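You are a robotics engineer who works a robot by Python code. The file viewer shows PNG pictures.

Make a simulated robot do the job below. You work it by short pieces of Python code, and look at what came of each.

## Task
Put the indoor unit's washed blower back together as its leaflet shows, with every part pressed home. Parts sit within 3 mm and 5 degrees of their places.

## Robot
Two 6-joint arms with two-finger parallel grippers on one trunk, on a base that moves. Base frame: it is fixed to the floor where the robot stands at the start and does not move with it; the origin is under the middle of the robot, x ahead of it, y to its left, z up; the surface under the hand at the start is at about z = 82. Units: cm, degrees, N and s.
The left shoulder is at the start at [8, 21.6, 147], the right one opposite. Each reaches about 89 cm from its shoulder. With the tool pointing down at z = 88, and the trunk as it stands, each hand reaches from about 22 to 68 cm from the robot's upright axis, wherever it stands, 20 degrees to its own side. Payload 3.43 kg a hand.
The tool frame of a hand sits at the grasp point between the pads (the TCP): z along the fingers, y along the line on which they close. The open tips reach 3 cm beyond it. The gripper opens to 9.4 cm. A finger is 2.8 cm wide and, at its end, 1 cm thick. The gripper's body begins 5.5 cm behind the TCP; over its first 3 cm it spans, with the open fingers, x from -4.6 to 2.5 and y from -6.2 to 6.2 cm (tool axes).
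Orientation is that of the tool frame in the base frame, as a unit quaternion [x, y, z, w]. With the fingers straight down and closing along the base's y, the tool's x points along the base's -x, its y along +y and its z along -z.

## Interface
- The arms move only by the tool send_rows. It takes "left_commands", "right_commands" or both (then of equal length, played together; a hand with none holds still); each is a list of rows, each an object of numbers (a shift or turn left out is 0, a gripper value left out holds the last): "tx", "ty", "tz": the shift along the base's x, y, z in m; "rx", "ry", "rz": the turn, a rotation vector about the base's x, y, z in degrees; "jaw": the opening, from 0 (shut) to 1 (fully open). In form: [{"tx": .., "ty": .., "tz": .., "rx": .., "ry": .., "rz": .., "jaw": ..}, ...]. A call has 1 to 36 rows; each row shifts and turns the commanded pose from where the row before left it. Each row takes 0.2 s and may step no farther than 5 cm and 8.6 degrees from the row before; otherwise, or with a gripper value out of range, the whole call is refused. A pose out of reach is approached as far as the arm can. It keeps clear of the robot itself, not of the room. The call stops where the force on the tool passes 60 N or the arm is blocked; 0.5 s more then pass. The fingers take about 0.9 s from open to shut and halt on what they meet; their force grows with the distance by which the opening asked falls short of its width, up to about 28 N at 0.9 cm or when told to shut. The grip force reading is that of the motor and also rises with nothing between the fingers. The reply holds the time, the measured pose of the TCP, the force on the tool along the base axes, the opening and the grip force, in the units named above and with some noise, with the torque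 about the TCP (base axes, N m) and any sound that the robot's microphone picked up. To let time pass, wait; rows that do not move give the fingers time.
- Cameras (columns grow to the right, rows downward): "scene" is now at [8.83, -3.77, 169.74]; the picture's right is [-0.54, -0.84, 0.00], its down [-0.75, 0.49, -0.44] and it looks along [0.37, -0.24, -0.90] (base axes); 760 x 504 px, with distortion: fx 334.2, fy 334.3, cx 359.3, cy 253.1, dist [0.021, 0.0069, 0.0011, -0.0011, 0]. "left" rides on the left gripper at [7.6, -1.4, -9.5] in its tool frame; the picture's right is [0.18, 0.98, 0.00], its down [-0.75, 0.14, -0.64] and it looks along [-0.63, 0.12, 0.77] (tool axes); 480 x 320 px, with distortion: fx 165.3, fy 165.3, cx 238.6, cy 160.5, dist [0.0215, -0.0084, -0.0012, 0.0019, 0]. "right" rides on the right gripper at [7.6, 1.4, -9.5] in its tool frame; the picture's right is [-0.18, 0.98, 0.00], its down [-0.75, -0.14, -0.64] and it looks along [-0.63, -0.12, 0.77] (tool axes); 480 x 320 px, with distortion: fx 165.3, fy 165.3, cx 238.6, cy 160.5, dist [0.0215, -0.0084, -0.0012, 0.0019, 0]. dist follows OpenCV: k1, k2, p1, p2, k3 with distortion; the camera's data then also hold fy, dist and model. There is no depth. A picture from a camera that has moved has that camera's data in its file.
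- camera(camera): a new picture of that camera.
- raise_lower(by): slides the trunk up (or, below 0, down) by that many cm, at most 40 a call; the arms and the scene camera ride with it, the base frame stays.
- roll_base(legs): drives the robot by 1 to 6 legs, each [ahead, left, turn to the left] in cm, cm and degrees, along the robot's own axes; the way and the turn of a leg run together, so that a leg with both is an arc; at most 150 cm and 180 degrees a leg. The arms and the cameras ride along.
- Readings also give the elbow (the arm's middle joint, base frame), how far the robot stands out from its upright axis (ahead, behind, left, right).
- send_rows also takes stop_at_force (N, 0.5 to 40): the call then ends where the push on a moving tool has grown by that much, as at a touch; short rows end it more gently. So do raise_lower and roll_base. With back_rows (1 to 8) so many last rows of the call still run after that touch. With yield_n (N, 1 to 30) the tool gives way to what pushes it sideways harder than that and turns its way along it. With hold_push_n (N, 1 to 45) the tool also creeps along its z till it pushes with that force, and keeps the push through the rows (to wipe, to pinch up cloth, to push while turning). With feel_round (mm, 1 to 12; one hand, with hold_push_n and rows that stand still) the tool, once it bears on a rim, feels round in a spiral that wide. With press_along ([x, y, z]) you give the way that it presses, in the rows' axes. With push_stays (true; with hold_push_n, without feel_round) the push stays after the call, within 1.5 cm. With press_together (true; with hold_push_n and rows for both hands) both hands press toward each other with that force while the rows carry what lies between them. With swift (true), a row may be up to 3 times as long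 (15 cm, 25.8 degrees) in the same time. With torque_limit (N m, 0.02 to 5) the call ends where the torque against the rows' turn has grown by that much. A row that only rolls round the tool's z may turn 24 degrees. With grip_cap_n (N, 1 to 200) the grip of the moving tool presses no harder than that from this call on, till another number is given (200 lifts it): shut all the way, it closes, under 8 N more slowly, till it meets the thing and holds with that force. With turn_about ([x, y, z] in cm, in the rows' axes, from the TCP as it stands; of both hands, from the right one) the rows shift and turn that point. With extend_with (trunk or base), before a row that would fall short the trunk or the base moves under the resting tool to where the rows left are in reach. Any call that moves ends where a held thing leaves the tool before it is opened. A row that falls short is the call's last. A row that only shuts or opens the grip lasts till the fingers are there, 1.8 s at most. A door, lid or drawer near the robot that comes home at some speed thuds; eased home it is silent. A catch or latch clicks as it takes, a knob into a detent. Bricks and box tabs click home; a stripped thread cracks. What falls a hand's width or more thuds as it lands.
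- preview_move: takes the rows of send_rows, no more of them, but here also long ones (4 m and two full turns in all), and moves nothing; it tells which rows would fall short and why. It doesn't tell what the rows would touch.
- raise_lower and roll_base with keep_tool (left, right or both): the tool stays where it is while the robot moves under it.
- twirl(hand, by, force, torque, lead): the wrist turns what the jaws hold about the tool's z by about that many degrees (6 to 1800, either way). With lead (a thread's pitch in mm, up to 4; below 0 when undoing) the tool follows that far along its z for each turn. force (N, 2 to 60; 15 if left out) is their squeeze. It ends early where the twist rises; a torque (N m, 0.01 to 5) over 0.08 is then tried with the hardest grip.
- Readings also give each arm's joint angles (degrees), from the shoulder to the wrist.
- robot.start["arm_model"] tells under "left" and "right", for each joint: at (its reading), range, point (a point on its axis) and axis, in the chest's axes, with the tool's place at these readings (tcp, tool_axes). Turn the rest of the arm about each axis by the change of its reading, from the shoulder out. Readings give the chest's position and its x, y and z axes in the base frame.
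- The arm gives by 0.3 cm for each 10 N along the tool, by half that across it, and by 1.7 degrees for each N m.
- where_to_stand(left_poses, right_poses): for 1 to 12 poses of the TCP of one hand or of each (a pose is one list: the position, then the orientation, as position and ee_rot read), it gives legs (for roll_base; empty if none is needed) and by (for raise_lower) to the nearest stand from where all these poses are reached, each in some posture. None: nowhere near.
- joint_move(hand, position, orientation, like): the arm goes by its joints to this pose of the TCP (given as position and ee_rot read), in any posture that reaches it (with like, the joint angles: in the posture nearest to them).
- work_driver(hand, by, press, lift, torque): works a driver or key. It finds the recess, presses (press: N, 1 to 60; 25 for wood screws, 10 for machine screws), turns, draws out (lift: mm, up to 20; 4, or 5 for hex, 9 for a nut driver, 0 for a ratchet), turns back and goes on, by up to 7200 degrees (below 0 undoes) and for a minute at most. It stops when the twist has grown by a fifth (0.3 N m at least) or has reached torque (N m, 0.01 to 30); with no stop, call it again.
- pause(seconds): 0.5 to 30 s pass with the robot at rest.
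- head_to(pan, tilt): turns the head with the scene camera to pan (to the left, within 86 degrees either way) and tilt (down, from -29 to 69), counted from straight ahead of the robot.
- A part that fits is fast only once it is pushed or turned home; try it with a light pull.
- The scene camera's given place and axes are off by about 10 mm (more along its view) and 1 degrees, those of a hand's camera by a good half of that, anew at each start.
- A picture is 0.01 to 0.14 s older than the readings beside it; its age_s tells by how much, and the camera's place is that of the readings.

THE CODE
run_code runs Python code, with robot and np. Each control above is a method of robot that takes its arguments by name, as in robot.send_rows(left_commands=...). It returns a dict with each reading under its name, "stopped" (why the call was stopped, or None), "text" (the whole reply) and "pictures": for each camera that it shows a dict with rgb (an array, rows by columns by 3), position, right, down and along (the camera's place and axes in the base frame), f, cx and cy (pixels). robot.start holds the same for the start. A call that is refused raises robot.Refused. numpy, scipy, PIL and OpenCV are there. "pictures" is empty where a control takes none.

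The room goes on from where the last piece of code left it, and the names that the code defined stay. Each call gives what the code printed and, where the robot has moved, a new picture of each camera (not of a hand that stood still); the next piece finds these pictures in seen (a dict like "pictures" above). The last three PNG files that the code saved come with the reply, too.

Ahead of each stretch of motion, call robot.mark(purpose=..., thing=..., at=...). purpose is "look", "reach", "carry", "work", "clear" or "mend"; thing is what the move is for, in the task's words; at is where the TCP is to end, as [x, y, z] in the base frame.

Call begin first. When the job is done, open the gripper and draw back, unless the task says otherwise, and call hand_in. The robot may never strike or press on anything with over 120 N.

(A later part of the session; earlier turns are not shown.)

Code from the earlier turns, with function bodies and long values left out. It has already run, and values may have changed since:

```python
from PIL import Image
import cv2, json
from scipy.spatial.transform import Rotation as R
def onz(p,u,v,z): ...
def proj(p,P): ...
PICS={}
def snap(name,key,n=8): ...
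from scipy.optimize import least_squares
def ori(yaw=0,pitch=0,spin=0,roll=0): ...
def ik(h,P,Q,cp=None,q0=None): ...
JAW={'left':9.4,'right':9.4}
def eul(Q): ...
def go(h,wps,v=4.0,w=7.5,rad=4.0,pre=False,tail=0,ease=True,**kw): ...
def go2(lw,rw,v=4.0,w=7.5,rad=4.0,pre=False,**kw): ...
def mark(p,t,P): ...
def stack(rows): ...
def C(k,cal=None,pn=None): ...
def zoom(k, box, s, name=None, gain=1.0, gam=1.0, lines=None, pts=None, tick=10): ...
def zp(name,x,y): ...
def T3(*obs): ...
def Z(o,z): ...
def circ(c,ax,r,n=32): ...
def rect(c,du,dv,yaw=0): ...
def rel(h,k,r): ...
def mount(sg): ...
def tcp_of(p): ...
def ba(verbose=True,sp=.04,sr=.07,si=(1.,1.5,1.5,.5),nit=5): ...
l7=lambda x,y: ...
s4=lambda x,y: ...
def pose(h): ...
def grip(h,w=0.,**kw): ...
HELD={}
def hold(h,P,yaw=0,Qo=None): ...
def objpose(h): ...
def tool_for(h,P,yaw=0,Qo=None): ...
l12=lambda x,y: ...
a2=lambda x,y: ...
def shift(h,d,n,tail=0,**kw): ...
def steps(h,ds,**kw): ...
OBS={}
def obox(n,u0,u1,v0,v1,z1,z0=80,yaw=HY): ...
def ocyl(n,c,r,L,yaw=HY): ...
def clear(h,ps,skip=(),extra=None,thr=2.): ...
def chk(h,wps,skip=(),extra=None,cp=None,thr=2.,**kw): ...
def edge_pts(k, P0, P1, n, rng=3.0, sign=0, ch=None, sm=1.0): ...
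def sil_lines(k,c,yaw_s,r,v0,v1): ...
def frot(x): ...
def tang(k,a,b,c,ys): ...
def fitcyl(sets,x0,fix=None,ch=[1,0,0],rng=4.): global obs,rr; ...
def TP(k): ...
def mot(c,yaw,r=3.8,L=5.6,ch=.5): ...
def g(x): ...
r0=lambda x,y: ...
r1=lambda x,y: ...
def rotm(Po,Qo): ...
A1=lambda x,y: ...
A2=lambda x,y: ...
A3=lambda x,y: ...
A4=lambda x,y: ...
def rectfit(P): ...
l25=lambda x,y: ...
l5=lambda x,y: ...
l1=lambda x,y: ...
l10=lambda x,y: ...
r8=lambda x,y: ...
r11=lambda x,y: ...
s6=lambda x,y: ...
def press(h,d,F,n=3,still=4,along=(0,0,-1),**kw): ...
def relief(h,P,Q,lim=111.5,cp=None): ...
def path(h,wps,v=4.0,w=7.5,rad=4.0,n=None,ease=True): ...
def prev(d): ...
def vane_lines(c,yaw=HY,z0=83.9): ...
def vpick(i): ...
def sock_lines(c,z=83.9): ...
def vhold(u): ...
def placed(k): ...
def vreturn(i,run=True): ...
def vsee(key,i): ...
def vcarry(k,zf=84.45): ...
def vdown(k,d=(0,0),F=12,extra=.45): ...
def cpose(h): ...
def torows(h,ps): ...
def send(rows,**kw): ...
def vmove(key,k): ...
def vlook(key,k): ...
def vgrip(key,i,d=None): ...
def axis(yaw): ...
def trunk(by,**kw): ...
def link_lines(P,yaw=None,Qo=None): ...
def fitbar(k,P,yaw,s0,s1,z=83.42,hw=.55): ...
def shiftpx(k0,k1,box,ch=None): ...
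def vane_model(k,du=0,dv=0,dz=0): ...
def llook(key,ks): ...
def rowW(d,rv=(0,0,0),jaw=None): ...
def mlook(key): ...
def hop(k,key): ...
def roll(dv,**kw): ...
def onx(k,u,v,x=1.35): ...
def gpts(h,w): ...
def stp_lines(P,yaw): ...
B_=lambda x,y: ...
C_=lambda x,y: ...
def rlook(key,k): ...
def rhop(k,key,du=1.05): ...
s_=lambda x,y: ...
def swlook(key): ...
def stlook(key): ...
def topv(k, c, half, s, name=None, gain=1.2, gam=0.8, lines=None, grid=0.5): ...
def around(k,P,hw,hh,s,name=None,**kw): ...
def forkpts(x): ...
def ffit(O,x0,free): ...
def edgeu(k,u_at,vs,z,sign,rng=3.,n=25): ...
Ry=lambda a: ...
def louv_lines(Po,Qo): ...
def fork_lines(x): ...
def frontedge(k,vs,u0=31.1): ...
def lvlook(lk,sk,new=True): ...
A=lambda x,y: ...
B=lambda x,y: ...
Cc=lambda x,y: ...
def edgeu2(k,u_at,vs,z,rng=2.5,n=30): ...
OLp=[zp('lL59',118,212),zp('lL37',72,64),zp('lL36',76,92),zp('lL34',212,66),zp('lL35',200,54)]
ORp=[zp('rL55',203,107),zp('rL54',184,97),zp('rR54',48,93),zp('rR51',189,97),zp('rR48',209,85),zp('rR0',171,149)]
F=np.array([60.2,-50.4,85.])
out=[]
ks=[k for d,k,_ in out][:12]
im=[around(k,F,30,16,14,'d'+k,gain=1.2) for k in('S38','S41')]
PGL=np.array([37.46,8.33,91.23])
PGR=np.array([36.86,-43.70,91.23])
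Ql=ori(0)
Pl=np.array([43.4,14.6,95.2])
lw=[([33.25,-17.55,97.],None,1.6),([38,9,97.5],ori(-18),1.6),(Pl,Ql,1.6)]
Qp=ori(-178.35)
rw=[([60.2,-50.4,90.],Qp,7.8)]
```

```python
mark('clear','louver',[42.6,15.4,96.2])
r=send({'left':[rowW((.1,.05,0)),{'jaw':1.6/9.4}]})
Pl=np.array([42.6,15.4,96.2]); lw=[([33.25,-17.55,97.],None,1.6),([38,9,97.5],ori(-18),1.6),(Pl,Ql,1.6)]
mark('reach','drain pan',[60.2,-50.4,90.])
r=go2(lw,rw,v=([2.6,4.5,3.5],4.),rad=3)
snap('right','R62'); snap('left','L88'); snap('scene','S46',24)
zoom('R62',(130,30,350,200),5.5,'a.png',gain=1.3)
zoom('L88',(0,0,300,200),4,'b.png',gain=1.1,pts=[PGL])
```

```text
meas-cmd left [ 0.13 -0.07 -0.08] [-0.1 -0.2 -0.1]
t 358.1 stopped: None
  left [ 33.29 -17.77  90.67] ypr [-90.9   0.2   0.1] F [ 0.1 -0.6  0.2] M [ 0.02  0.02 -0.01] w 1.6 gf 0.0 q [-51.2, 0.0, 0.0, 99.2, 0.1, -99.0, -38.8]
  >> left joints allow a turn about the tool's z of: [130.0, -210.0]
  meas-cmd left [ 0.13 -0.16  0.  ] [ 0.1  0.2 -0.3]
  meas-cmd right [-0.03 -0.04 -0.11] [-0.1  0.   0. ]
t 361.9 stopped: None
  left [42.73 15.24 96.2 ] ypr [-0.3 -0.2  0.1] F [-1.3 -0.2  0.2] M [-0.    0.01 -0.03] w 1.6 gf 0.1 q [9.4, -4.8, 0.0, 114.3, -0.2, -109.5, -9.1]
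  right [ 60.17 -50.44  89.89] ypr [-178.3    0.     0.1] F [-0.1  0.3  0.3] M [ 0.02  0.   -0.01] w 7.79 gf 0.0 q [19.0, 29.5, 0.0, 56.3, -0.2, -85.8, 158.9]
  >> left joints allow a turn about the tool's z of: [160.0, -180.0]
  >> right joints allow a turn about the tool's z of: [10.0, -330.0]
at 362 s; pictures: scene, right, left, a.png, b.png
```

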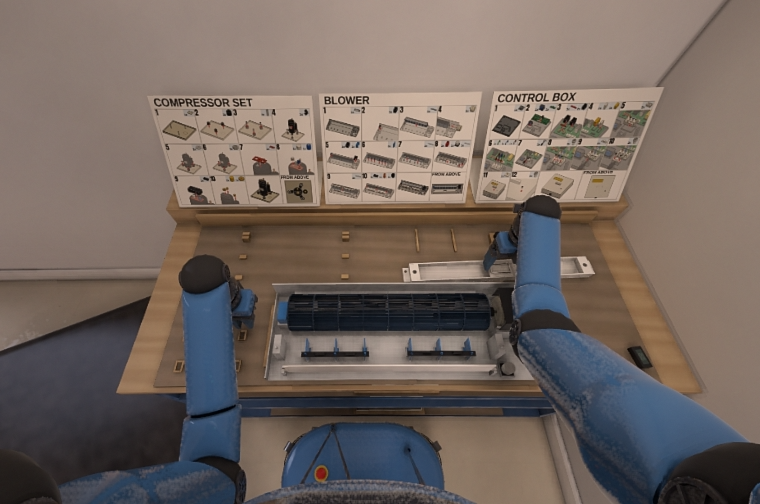

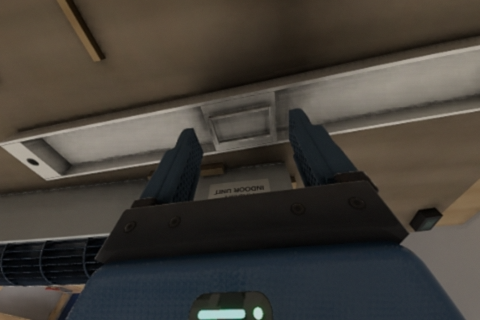

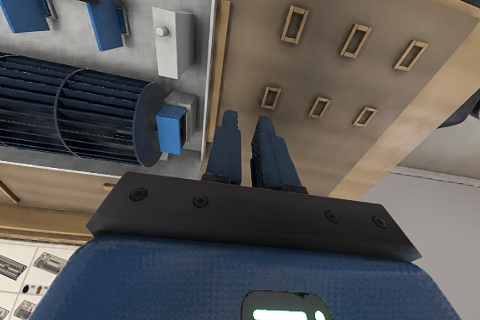

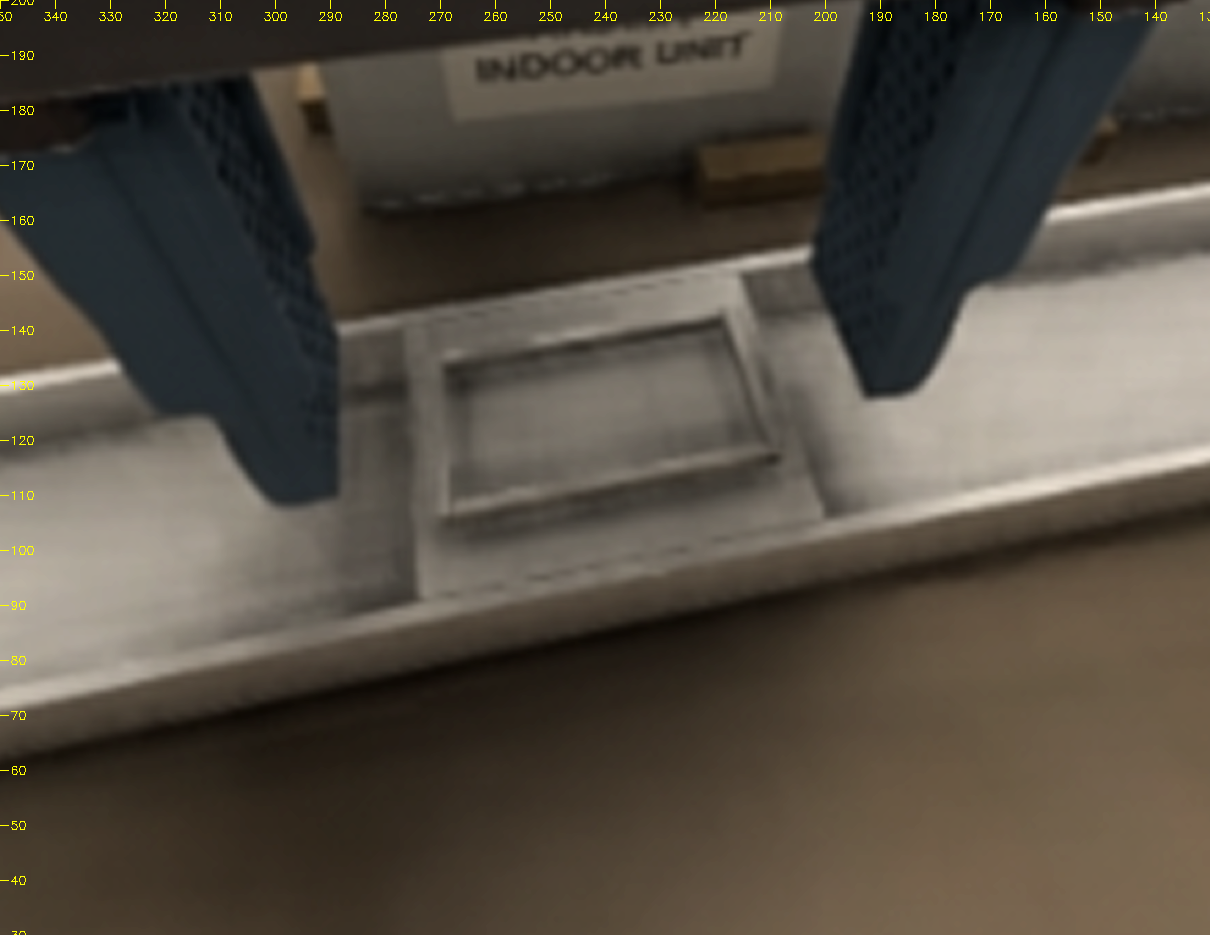

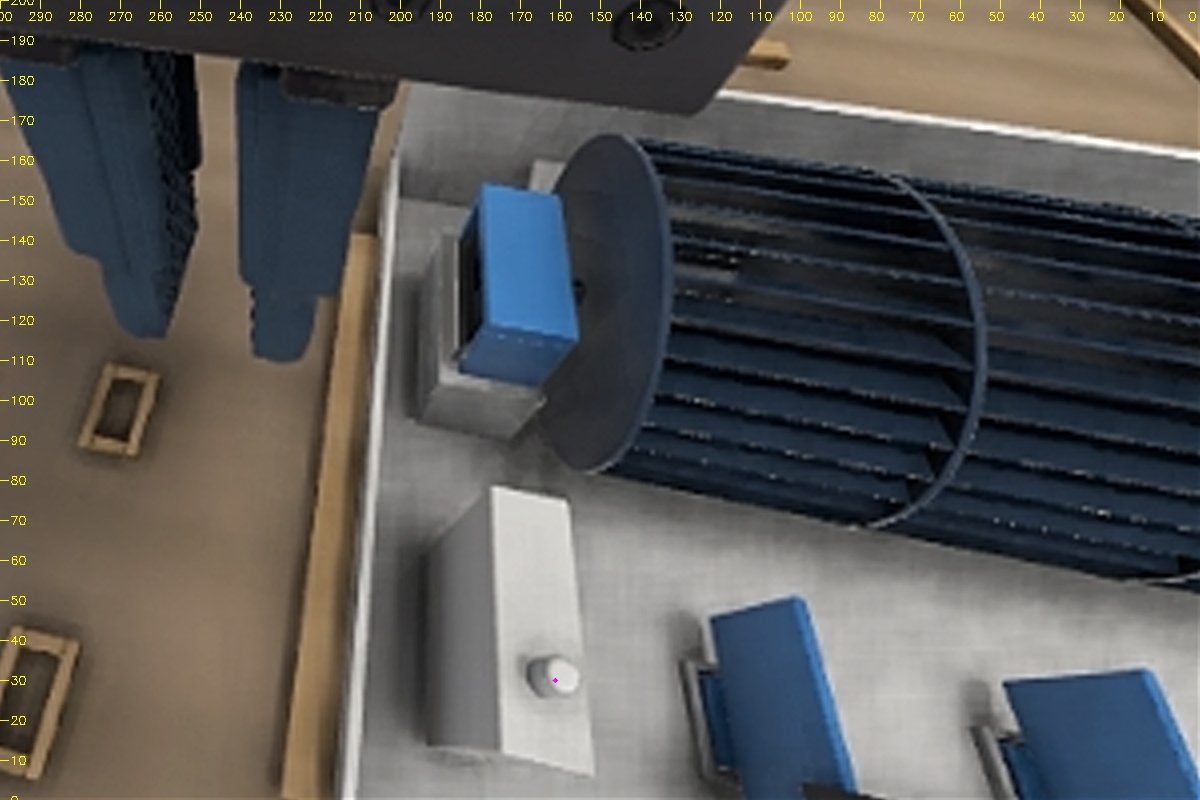

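```python
PGL_px=zp('b.png',561,676); print('peg',Z(PGL_px,91.23))
D=[Z(A(*p),85.15) for p in((415,596),(824,517),(404,335),(742,272))]; print(np.array(D),np.mean(D,0))
print('frame',np.array([Z(A(*p),85.65) for p in((445,514),(776,456),(443,356),(731,310))]))
for off,z in((2.8,83.15),(-2.8,85.15)):
    a,s,n=edgeu2('R62',lambda v:60.2+off-(v+50.4)*.029,(-70,-27),z,n=60); print(off,'u@-50.4 %.2f yaw %.2f sd %.3f n %d'%(np.polyval(a,-50.4),-np.degrees(a[0]),s,n))
print(Z(('R62',32.5,161.5),85.15))
zoom('R62',(0,120,80,190),12,'c.png',gain=1.3);
```

```text
peg [37.54  8.22 91.23]
[[ 62.62 -53.64  85.15]
 [ 62.46 -47.1   85.15]
 [ 57.84 -53.73  85.15]
 [ 57.46 -47.15  85.15]] [ 60.095 -50.405  85.15 ]
frame [[ 61.62 -53.08  85.65]
 [ 61.54 -47.7   85.65]
 [ 58.74 -52.98  85.65]
 [ 58.63 -47.72  85.65]]
2.8 u@-50.4 62.95 yaw 1.84 sd 0.014 n 56
-2.8 u@-50.4 57.21 yaw 1.86 sd 0.040 n 55
[ 59.31 -26.3   85.15]
at 362 s; pictures: c.png
```

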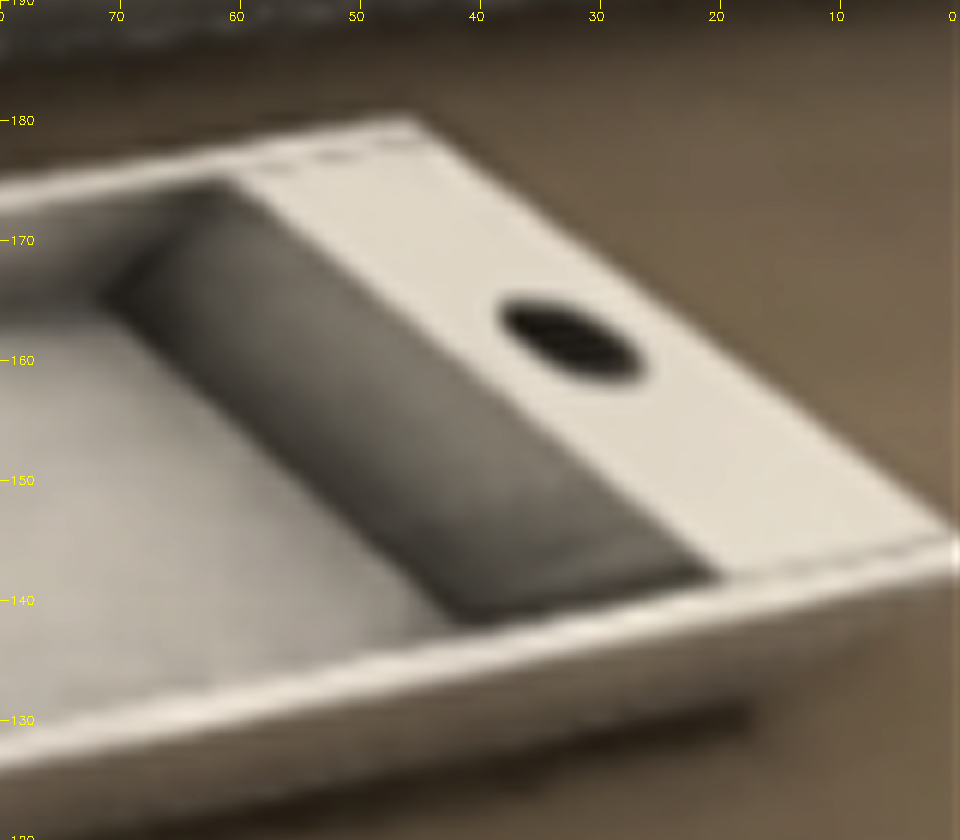

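```python
mark('reach','drain pan',[60.1,-50.4,86.85])
r=go('right',[([60.12,-50.39,86.9],ori(-178.25),7.8)],v=1.2,stop_at_force=6)
if not r['stopped']:
    r=grip('right',0)
    snap('right','R63'); snap('scene','S47',16)
    zoom('R63',(130,30,350,200),5.5,'a.png',gain=1.3)
    for off,z in((2.8,83.15),(-2.8,85.15)):
        a,s,n=edgeu2('R63',lambda v:60.1+off-(v+50.4)*.03,(-70,-30),z,n=60); print(off,'u@-50.4 %.2f yaw %.2f sd %.3f n %d'%(np.polyval(a,-50.4),-np.degrees(a[0]),s,n))
    print(tcp_of(PICS['R63'])[0],eul(tcp_of(PICS['R63'])[1]))
```

```text
meas-cmd right [ 0.1  -0.02 -0.05] [-0.2  0.   0.1]
t 363.5 stopped: None
  right [ 60.22 -50.41  86.85] ypr [-178.2    0.     0.1] F [ 0.9 -0.3 -0.2] M [0.01 0.   0.01] w 7.79 gf 0.1 q [19.0, 31.4, 0.0, 47.5, -0.2, -78.9, 158.8]
  >> right joints allow a turn about the tool's z of: [10.0, -330.0]
  meas-cmd right [ 0.12 -0.01 -0.03] [-0.1  0.   0.1]
t 364.5 stopped: None
  right [ 60.24 -50.4   86.87] ypr [-178.2    0.     0.1] F [0.4 0.2 1.4] M [0.06 0.   0.01] w 6.36 gf 28.0 q [19.0, 31.5, 0.0, 47.4, -0.1, -78.9, 158.8]
  >> right joints allow a turn about the tool's z of: [10.0, -330.0]
2.8 u@-50.4 62.99 yaw 1.91 sd 0.015 n 52
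-2.8 u@-50.4 57.17 yaw 1.84 sd 0.021 n 50
[ 60.24313605 -50.39953401  86.87403948] [-178.2    0.     0.1]
at 365 s; pictures: scene, right, a.png
```

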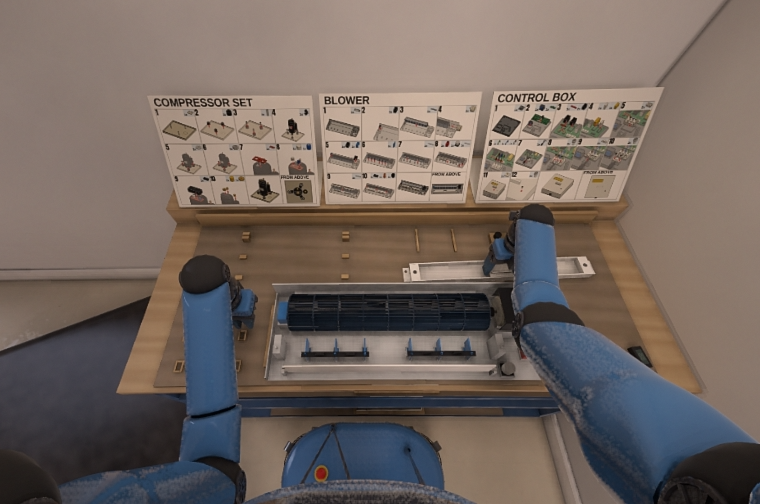

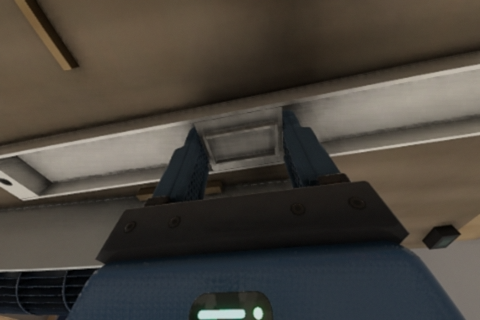

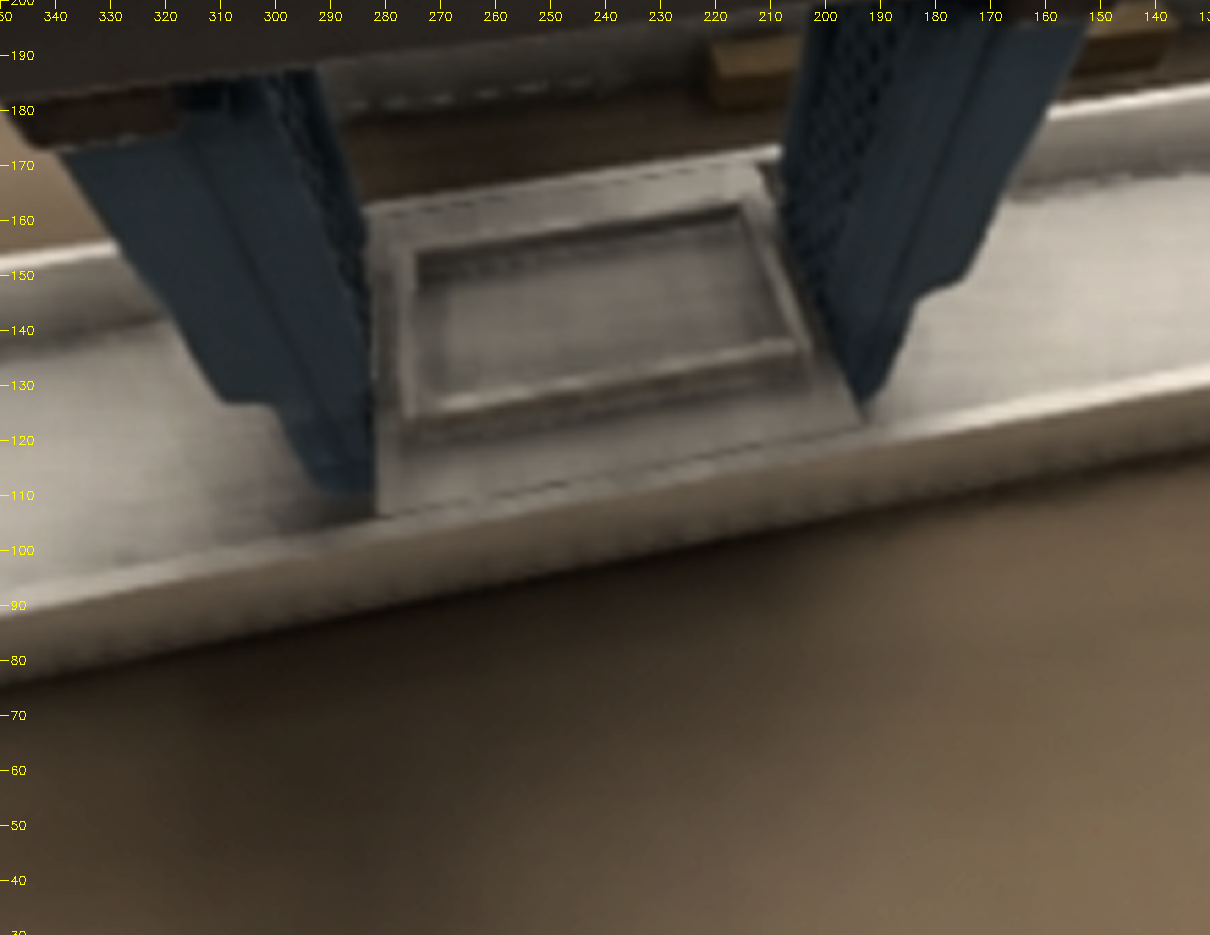

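```python
hold('right',[60.12,-50.40,83.15],-178.13)
PAN=np.array([[x,v,z] for v in np.linspace(-25,25,26) for x in(-2.8,0,2.8) for z in(0,2)]+[[x,s*26.8,0] for s in(1,-1) for x in(-2.4,-.2,2.)])
PC=(PGL+PGR)/2+R.from_euler('z',-.66,degrees=True).apply([1.2,0,0]); print(PC)
P,Q=tool_for('right',[PC[0],PC[1],92.0],-.66); print(P,eul(Q))
wps=[([60.2,-50.4,98.9],None),([57,-44,99.1],ori(-135)),([52,-36,99.],ori(-90)),([46,-27,98.8],ori(-45)),([P[0]+.6,P[1]-.9,98.6],Q),(P,Q)]
vv=[3.2,4,4,4,4,1.5]
obox('lefthand',41,44.3,13,17.6,102,93); obox('spigot',70,72.3,-59.3,-57,88.3); obox('boards',84,95,-70,50,125); obox('ledge',76.7,90,-75,45,88.5)
chk('right',wps,extra=PAN,v=vv,w=8.2,rad=2.5,skip=('pan',),thr=3.5)
ps=path('right',wps,vv,8.2,2.5); print([round(float(np.degrees(np.arccos(-x[1].apply([0,0,1])[2]))),1) for x in ps]); print([eul(x[1])[0].round() for x in ps])
go('right',wps,v=vv,w=8.2,rad=2.5,pre=True)
```

```text
[ 38.35992039 -17.6988227   91.23      ]
[ 38.23688379 -17.69385271  95.72403948] [-0.7  0.   0.1]
right 29 rows; short: [] end q [ -29.3   -5.7    0.   114.1    0.1 -108.3   29.5] clear {'table': (0.75, 0, 'held'), 'back': (2.97, 0, 'body'), 'rotor': (1.4, 28, 'held'), 'cover': (1.19, 27, 'held'), 'boards': (3.47, 12, 'held'), 'cap': (1.63, 27, 'held'), 'pegL': (1.13, 28, 'held'), 'pegR': (1.13, 28, 'held'), 'motor': (2.96, 28, 'held'), 'postL': (1.8, 28, 'held'), 'postR': (1.8, 28, 'held'), 'louver': (2.88, 28, 'held'), 'link2': (2.8, 28, 'held'), 'link1': (2.81, 28, 'held'), 'mwF': (3.24, 28, 'held'), 'p0': (3.25, 28, 'held'), 'p1': (3.26, 28, 'held'), 'p2': (3.25, 28, 'held'), 'p3': (3.25, 28, 'held'), 'p4': (3.25, 28, 'held'), 'p5': (3.25, 28, 'held')}
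code229:9: RuntimeWarning: invalid value encountered in arccos
  ps=path('right',wps,vv,8.2,2.5); print([round(float(np.degrees(np.arccos(-x[1].apply([0,0,1])[2]))),1) for x in ps]); print([eul(x[1])[0].round() for x in ps])
[0.1, 0.1, 0.1, 0.1, 0.1, 0.1, 0.1, 0.0, 0.0, 0.0, 0.0, 0.0, nan, nan, 0.0, nan, nan, 0.0, 0.0, 0.2, 0.5, 0.8, 0.8, 0.8, 0.8, 0.8, 0.1, 0.1, 0.1]
[np.float64(-178.0), np.float64(-178.0), np.float64(-178.0), np.float64(-178.0), np.float64(-172.0), np.float64(-164.0), np.float64(-156.0), np.float64(-148.0), np.float64(-140.0), np.float64(-132.0), np.float64(-124.0), np.float64(-116.0), np.float64(-108.0), np.float64(-100.0), np.float64(-92.0), np.float64(-84.0), np.float64(-76.0), np.float64(-68.0), np.float64(-61.0), np.float64(-53.0), np.float64(-45.0), np.float64(-37.0), np.float64(-29.0), np.float64(-21.0), np.float64(-13.0), np.float64(-5.0), np.float64(-1.0), np.float64(-1.0), np.float64(-1.0)]
29 every row is in reach
at 365 s; pictures: scene
```

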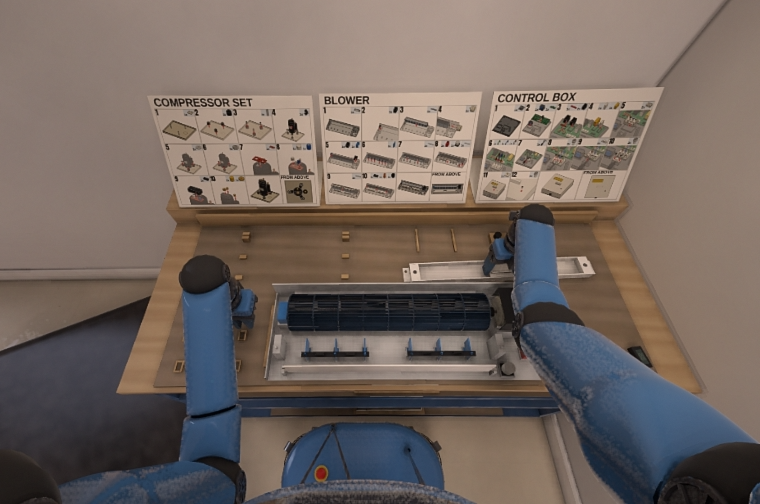

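```python
wps=[([60.2,-50.4,98.9],None),([57,-44,99.1],ori(-135)),([52,-36,99.],ori(-90)),([46,-27,98.8],ori(-45)),([P[0]+.2,P[1]-.4,98.6],Q),(P,Q)]
vv=[3.0,4,4,4,4,1.0]
mark('carry','drain pan',P)
r=go('right',wps,v=vv,w=8.0,rad=2.0,tail=2)
snap('right','R64'); snap('left','L89'); snap('scene','S48',24)
Po,Qo=objpose('right'); print(Po.round(2),Qo.as_euler('ZYX',degrees=True).round(2))
```

```text
meas-cmd right [0.05 0.07 0.02] [0.2 0.1 0.1]
t 371.0 stopped: None
  right [ 38.29 -17.63  95.75] ypr [-0.6 -0.   0.3] F [-0.1  0.1 -1.6] M [ 0.01  0.02 -0.01] w 6.36 gf 27.9 q [-29.3, -5.8, 0.0, 114.3, 0.2, -108.4, 29.4]
  >> right joints allow a turn about the tool's z of: [140.0, -200.0]
[ 38.4  -17.62  92.02] [-0.58  0.09  0.21]
at 371 s; pictures: scene, right
```

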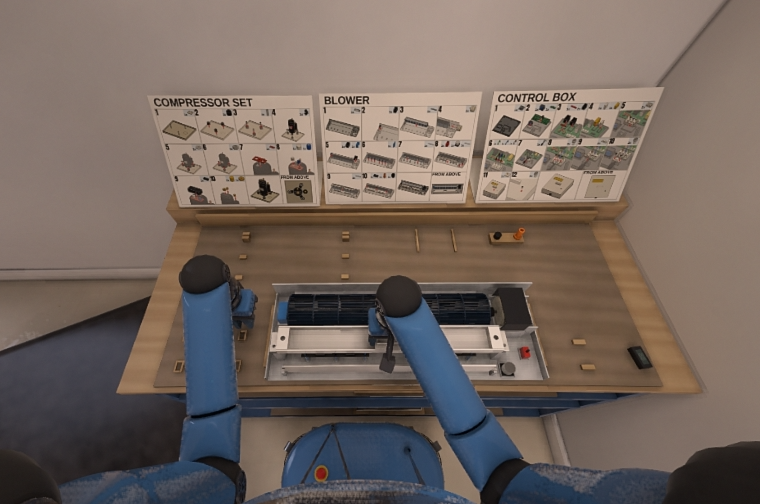

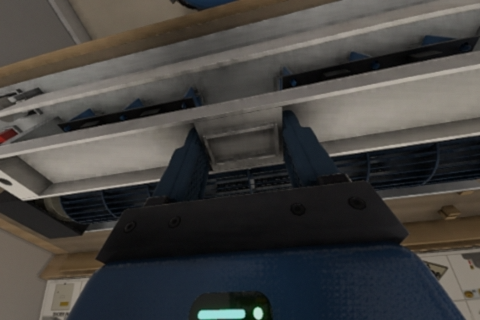

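```python
def pan_lines(Po,Qo):
    L=[Po+Qo.apply(circ([-1.2,s*26.,.4],[0,0,1],.39,16)) for s in(1,-1)]+[Po+Qo.apply(circ([0,s*23.75,2.],[0,0,1],.56,16)) for s in(1,-1)]
    L+=[Po+Qo.apply([[-2.4,s*25,.4],[-2.4,s*26.8,.4],[2.,s*26.8,.4],[2.,s*25,.4]]) for s in(1,-1)]+[Po+Qo.apply(rect([0,0,2],5.6,50))]
    return L
def panlook(rk,lk,sk,new=True):
    if new: snap('right',rk); snap('left',lk); snap('scene',sk,24)
    Pt,Qt=tcp_of(PICS[rk]); t,q=HELD['right']; Po=Pt+Qt.apply(t); Qo=Qt*q
    print('pan',Po.round(2),Qo.as_euler('ZYX',degrees=True).round(2))
    Pi=np.array([PC[0],PC[1],Po[2]]); Qi=R.from_euler('z',-.66,degrees=True); LL=pan_lines(Pi,Qi)
    Image.fromarray(stack([[around(sk,[F[0]+1,F[1]-np.sign(F[1])*1,Po[2]+1],17,15,16,'s%d'%i,gain=1.1),around(sk,[F[0]+1,F[1]-np.sign(F[1])*1,Po[2]+1],17,15,16,'x',gain=1.1,lines=LL)] for i,F in enumerate((PGL,PGR))])).save('a.png')
    pk=Z(PGL_px,91.23); Pj=Pi+[*(pk-PGL)[:2],0]
    Image.fromarray(stack([[zoom(lk,(95,0,185,100),7,'lp'),zoom(lk,(95,0,185,100),7,'x',lines=pan_lines(Pj,Qi))]])).save('b.png')
    return Po,Qo
Po,Qo=panlook('R64','L89','S48',False)
zoom('R64',(0,0,480,200),2.8,'c.png',gain=1.3,tick=40,lines=pan_lines(Po,Qo));
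```

```text
pan [ 38.4  -17.62  92.02] [-0.58  0.09  0.21]
at 371 s; pictures: a.png, b.png, c.png
```

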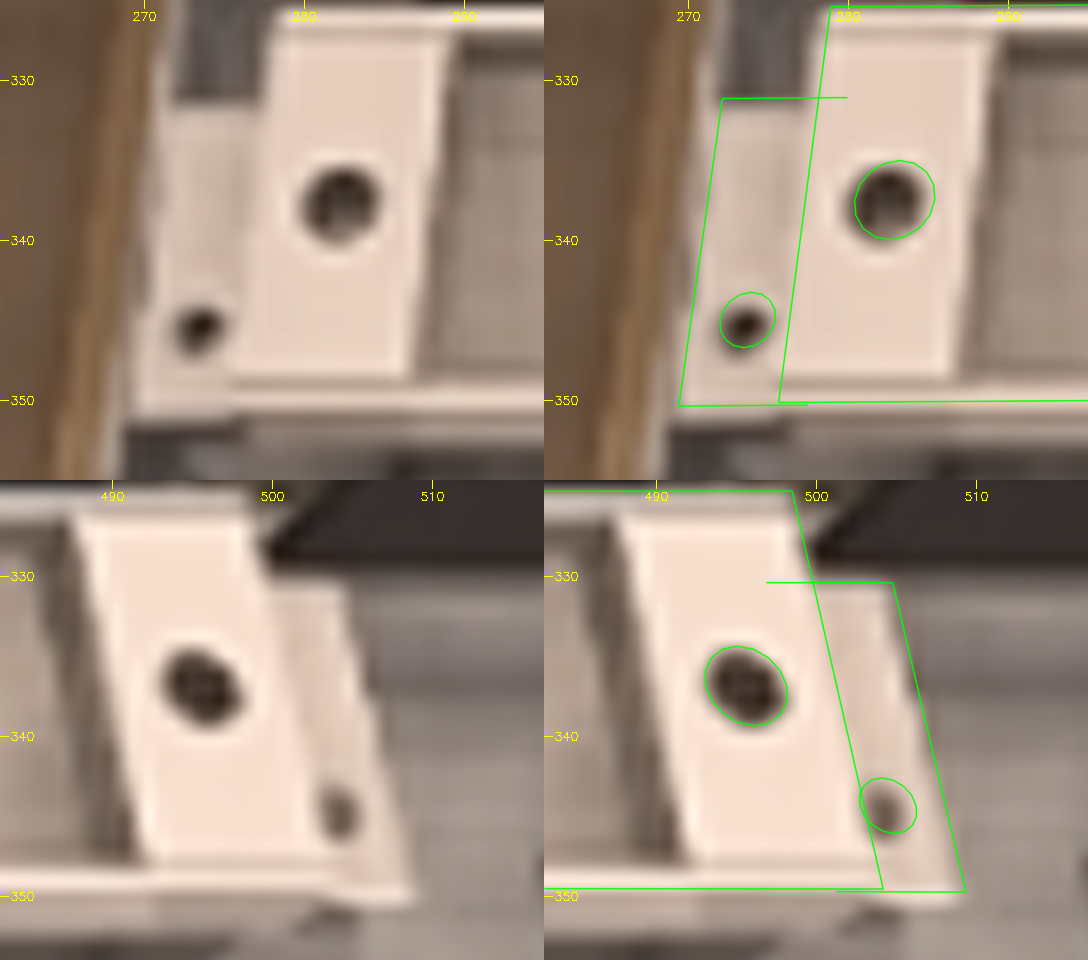

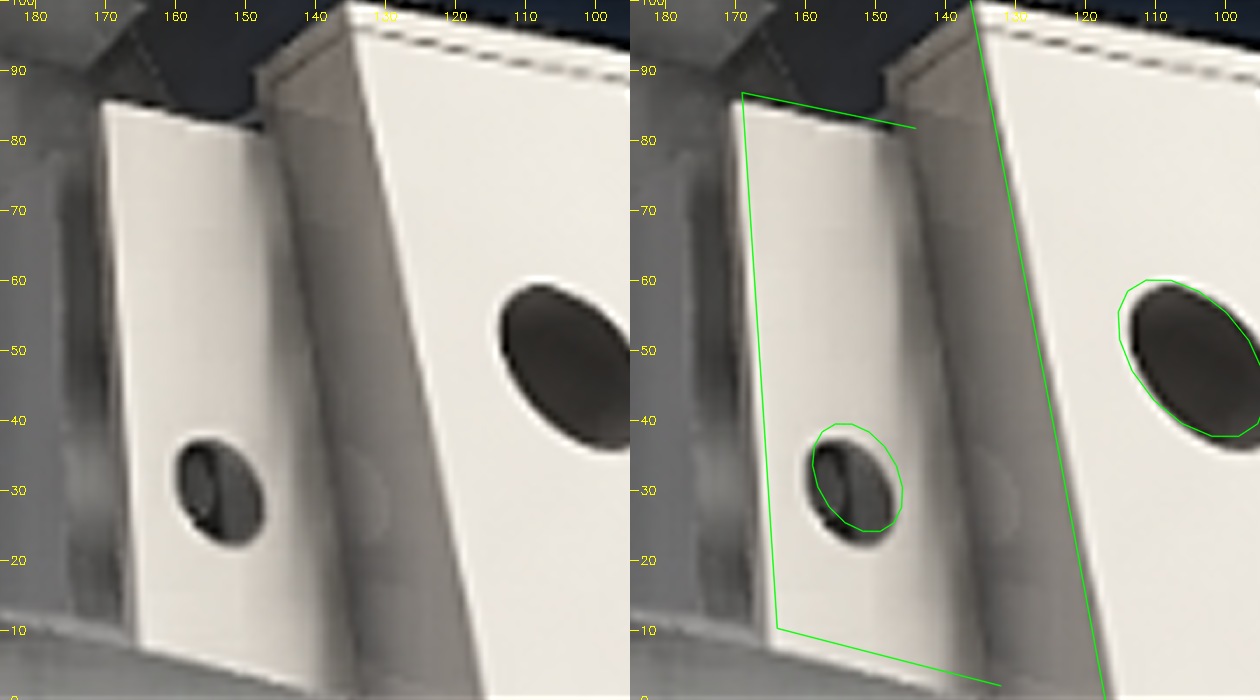

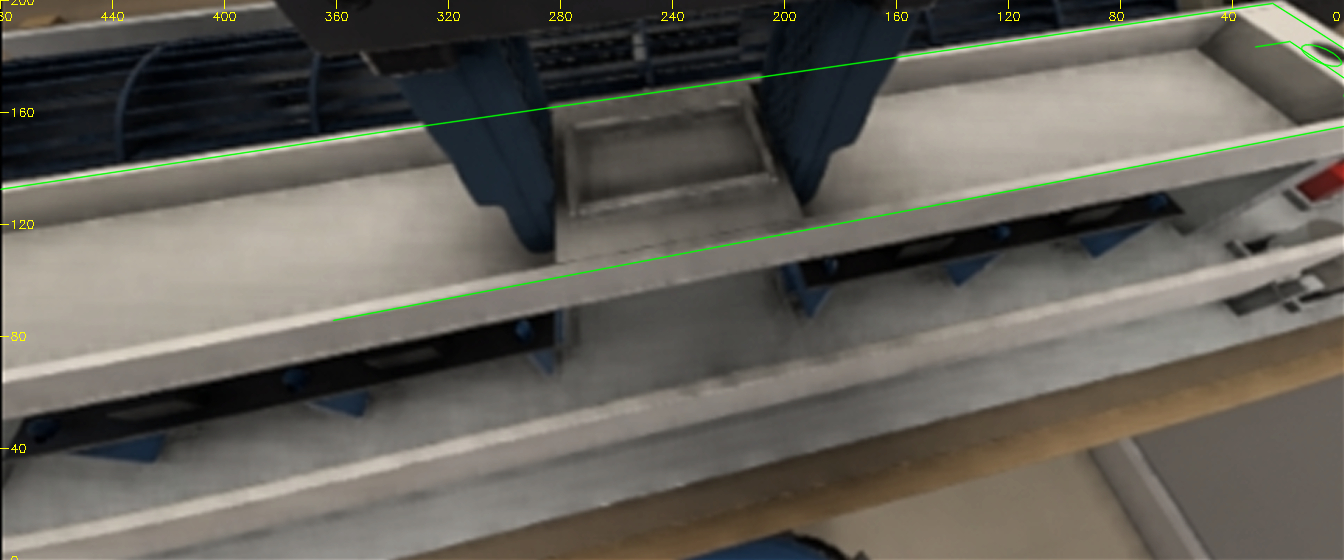

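```python
def blob(k,uv,r=3.5,dark=True):
    im=C(k)['rgb'].astype(float).mean(2); u,v=uv
    for it in range(5):
        ys,xs=np.mgrid[int(v-r-1):int(v+r+2),int(u-r-1):int(u+r+2)]; d=np.hypot(xs-u,ys-v); I=im[ys,xs]
        bg=np.median(I[(d>r-1)&(d<r+.8)]); w=np.clip((bg-I)/(bg-I[d<r].min())*1.6-.1,0,1)*(d<r); u,v=(w*xs).sum()/w.sum(),(w*ys).sum()/w.sum()
    return (k,u,v)
def panmeas(rk,lk,sk,Po,Qo):
    for s,nm in((1,'L'),(-1,'R')):
        X=Po+Qo.apply([0,s*23.75,2.]); b=blob(sk,proj(C(sk),X)[0],3.9); Y=Z(b,X[2]); I=PC+R.from_euler('z',-.66,degrees=True).apply([0,s*23.75,0]); print('scene big',nm,(Y-I)[:2].round(2))
    X=Po+Qo.apply([-1.2,26,.3]); pk=Z(PGL_px,91.23)
    E=[]
    for a in np.linspace(0,2*np.pi,24,endpoint=False):
        c=proj(C(lk),X)[0]; e=proj(C(lk),X+[.39*np.cos(a),.39*np.sin(a),0])[0]-c; s=np.linspace(.5,1.6,45); im=C(lk)['rgb'].astype(np.float32).mean(2)
        pr=cv2.remap(im,(c[0]+s*e[0]).astype(np.float32)[None],(c[1]+s*e[1]).astype(np.float32)[None],cv2.INTER_CUBIC)[0]; g=pr[6:]-pr[:-6]; E.append(onz(C(lk),*(c+s[g.argmax()+3]*e),X[2]))
    E=np.array(E); f=least_squares(lambda x:np.hypot(E[:,0]-x[0],E[:,1]-x[1])-x[2],[X[0],X[1],.39],loss='soft_l1',f_scale=.02).x; print('left cam hole-peg',(f[:2]-pk[:2]).round(2),'dia %.2f z %.2f'%(2*f[2],X[2]))
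    a0,s,n=edgeu2(rk,lambda v:31.35+(v+17.7)*.0115,(-42,5),83.55,n=60); print('front u %.2f yaw %.2f sd %.3f'%(np.polyval(a0,-17.7),-np.degrees(a0[0]),s))
    for off,dz in((-2.8,0),(2.8,2)):
        P0=Po+Qo.apply([off,-20,dz]); P1=Po+Qo.apply([off,12,dz]); E=max([edge_pts(rk,P0,P1,60,2.,sg) for sg in(1,-1)],key=lambda E:np.median([e[3] for e in E]) if len(E)>20 else 0)
        X=[]
        for e in E:
            x=onz(C(rk),e[1],e[2],Po[2]+dz); x=onz(C(rk),e[1],e[2],(Po+Qo.apply([off,x[1]-Po[1],dz]))[2]); X.append(x)
        X=np.array(X); g=np.abs(X[:,1]-Po[1])>5.5; X=X[g]; a=np.polyfit(X[:,1],X[:,0],1); r_=X[:,0]-np.polyval(a,X[:,1]); g=np.abs(r_)<1.5*r_.std()+1e-3; a=np.polyfit(X[g,1],X[g,0],1)
        print('pan edge',off,'centre-ideal %.2f  dyaw %.2f sd %.3f'%(np.polyval(a,-17.7)-off-np.polyval(a0,-17.7)-7.0,-np.degrees(a[0]-a0[0]),r_[g].std()))
panmeas('R64','L89','S48',Po,Qo)
```

```text
scene big L [-0.09  0.11]
scene big R [-0.02 -0.01]
left cam hole-peg [-0.12  0.06] dia 0.76 z 92.42
front u 31.42 yaw -0.57 sd 0.010
pan edge -2.8 centre-ideal -0.10  dyaw 0.03 sd 0.007
pan edge 2.8 centre-ideal 0.13  dyaw -0.04 sd 0.016
at 371 s; pictures: none, as the robot has not moved
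```

```python
mark('carry','drain pan',[38.38,-17.68,95.2])
r=send({'right':[rowW((.09,-.04,-.25),(-.15,0,-.02)),rowW((.02,0,-.28)),rowW((0,0,0))]},stop_at_force=3)
Po,Qo=panlook('R65','L90','S49'); panmeas('R65','L90','S49',Po,Qo)
```

```text
meas-cmd right [-0.06  0.14 -0.17] [0.4 0.2 0.2]
t 372.6 stopped: None
  right [ 38.29 -17.6   95.03] ypr [-0.6 -0.1  0.3] F [ 0.5  0.7 -1.5] M [-0.05 -0.02 -0.02] w 6.36 gf 27.4 q [-29.2, -5.9, 0.0, 113.5, 0.2, -107.4, 29.4]
  >> right joints allow a turn about the tool's z of: [140.0, -200.0]
pan [ 38.4  -17.59  91.3 ] [-0.53  0.16  0.21]
scene big L [-0.    0.14]
scene big R [ 0.08 -0.13]
left cam hole-peg [-0.07 -0.  ] dia 0.79 z 91.70
front u 31.37 yaw -0.49 sd 0.008
pan edge -2.8 centre-ideal -0.05  dyaw 0.00 sd 0.006
pan edge 2.8 centre-ideal 0.19  dyaw -0.07 sd 0.019
at 373 s; pictures: scene, right, a.png, b.png
```

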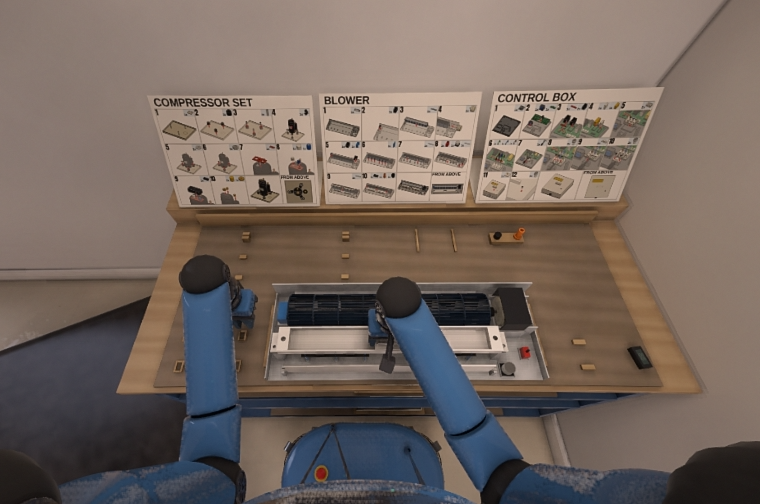

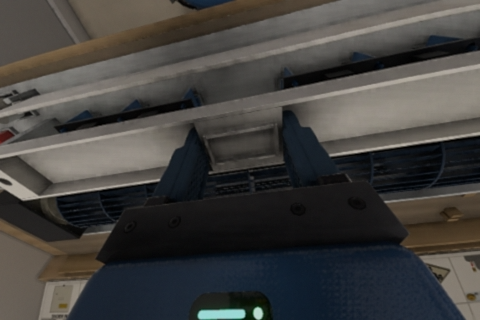

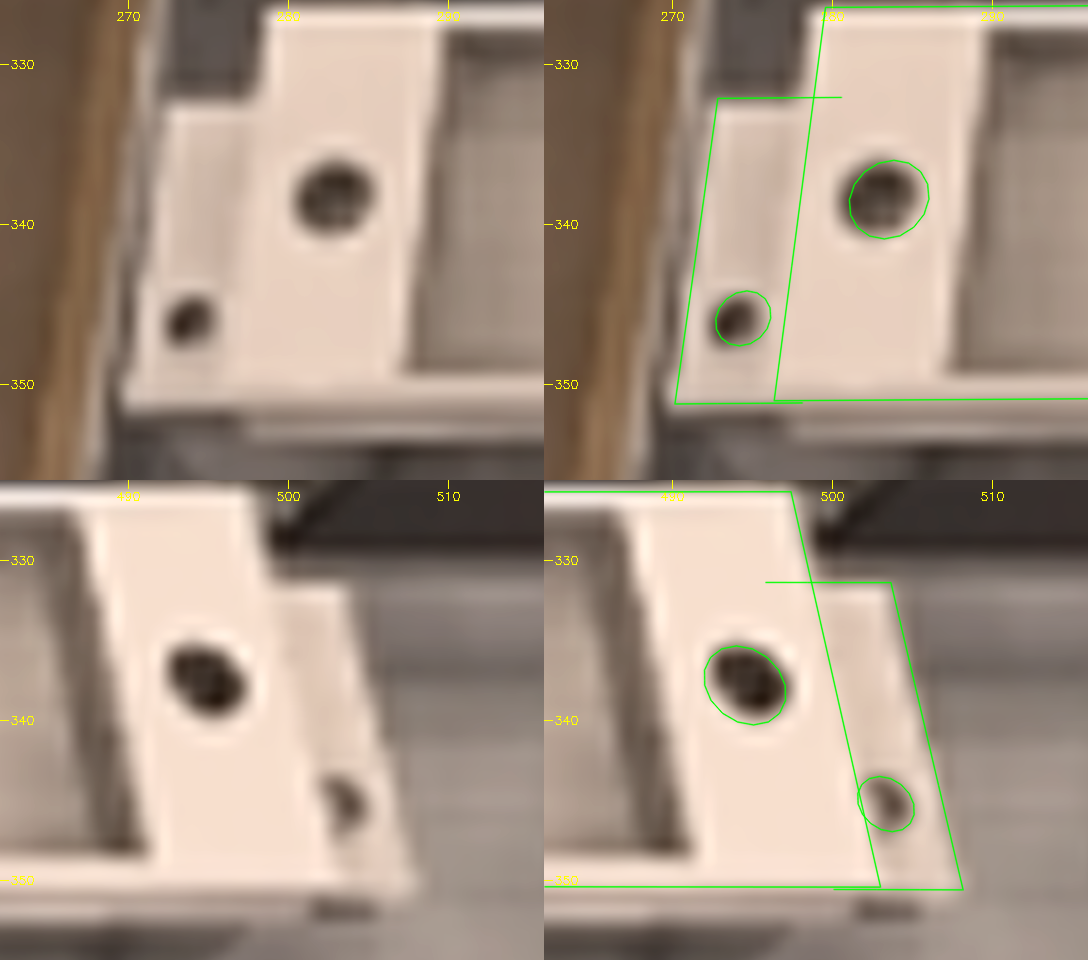

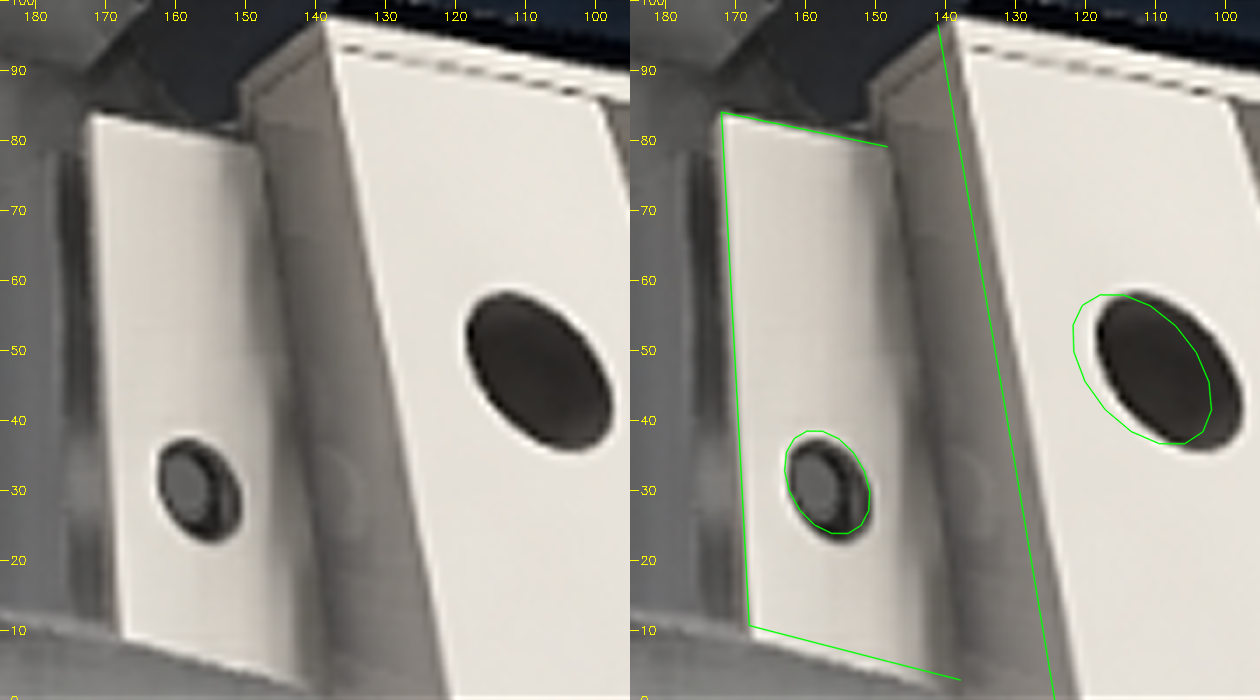

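```python
mark('work','drain pan',[38.4,-17.68,93.9])
r=send({'right':[rowW((.07,-.02,-.05)),rowW((0,0,-.12)),rowW((0,0,-.15))]+[rowW((0,0,-.2)) for i in range(9)]},stop_at_force=10)
Po,Qo=panlook('R66','L91','S50'); panmeas('R66','L91','S50',Po,Qo)
```

```text
meas-cmd right [0.03 0.1  0.  ] [0.2 0.  0.1]
t 375.4 stopped: stopped in row 12 (right hand): the force on the tool changed by as much as was asked; the commanded pose now lies on the row's line, as far along as the tool got
  right [ 38.45 -17.66  93.88] ypr [-0.6  0.   0.2] F [ 1.6  0.8 -2. ] M [0.05 0.44 0.09] w 6.36 gf 28.2 q [-29.1, -6.2, 0.0, 111.4, 0.1, -105.0, 29.2]
  >> right joints allow a turn about the tool's z of: [140.0, -200.0]
  >> heard: snap
  >> stopped in row 12 (right hand): the force on the tool changed by as much as was asked; the commanded pose now lies on the row's line, as far along as the tool got
pan [ 38.57 -17.66  90.16] [-0.6   0.01  0.05]
scene big L [0.05 0.01]
scene big R [ 0.07 -0.1 ]
left cam hole-peg [-0.08  0.08] dia 0.82 z 90.48
front u 31.45 yaw -0.56 sd 0.009
pan edge -2.8 centre-ideal 0.03  dyaw -0.02 sd 0.010
pan edge 2.8 centre-ideal 0.28  dyaw -0.06 sd 0.016
at 375 s; pictures: scene, right, a.png, b.png
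```

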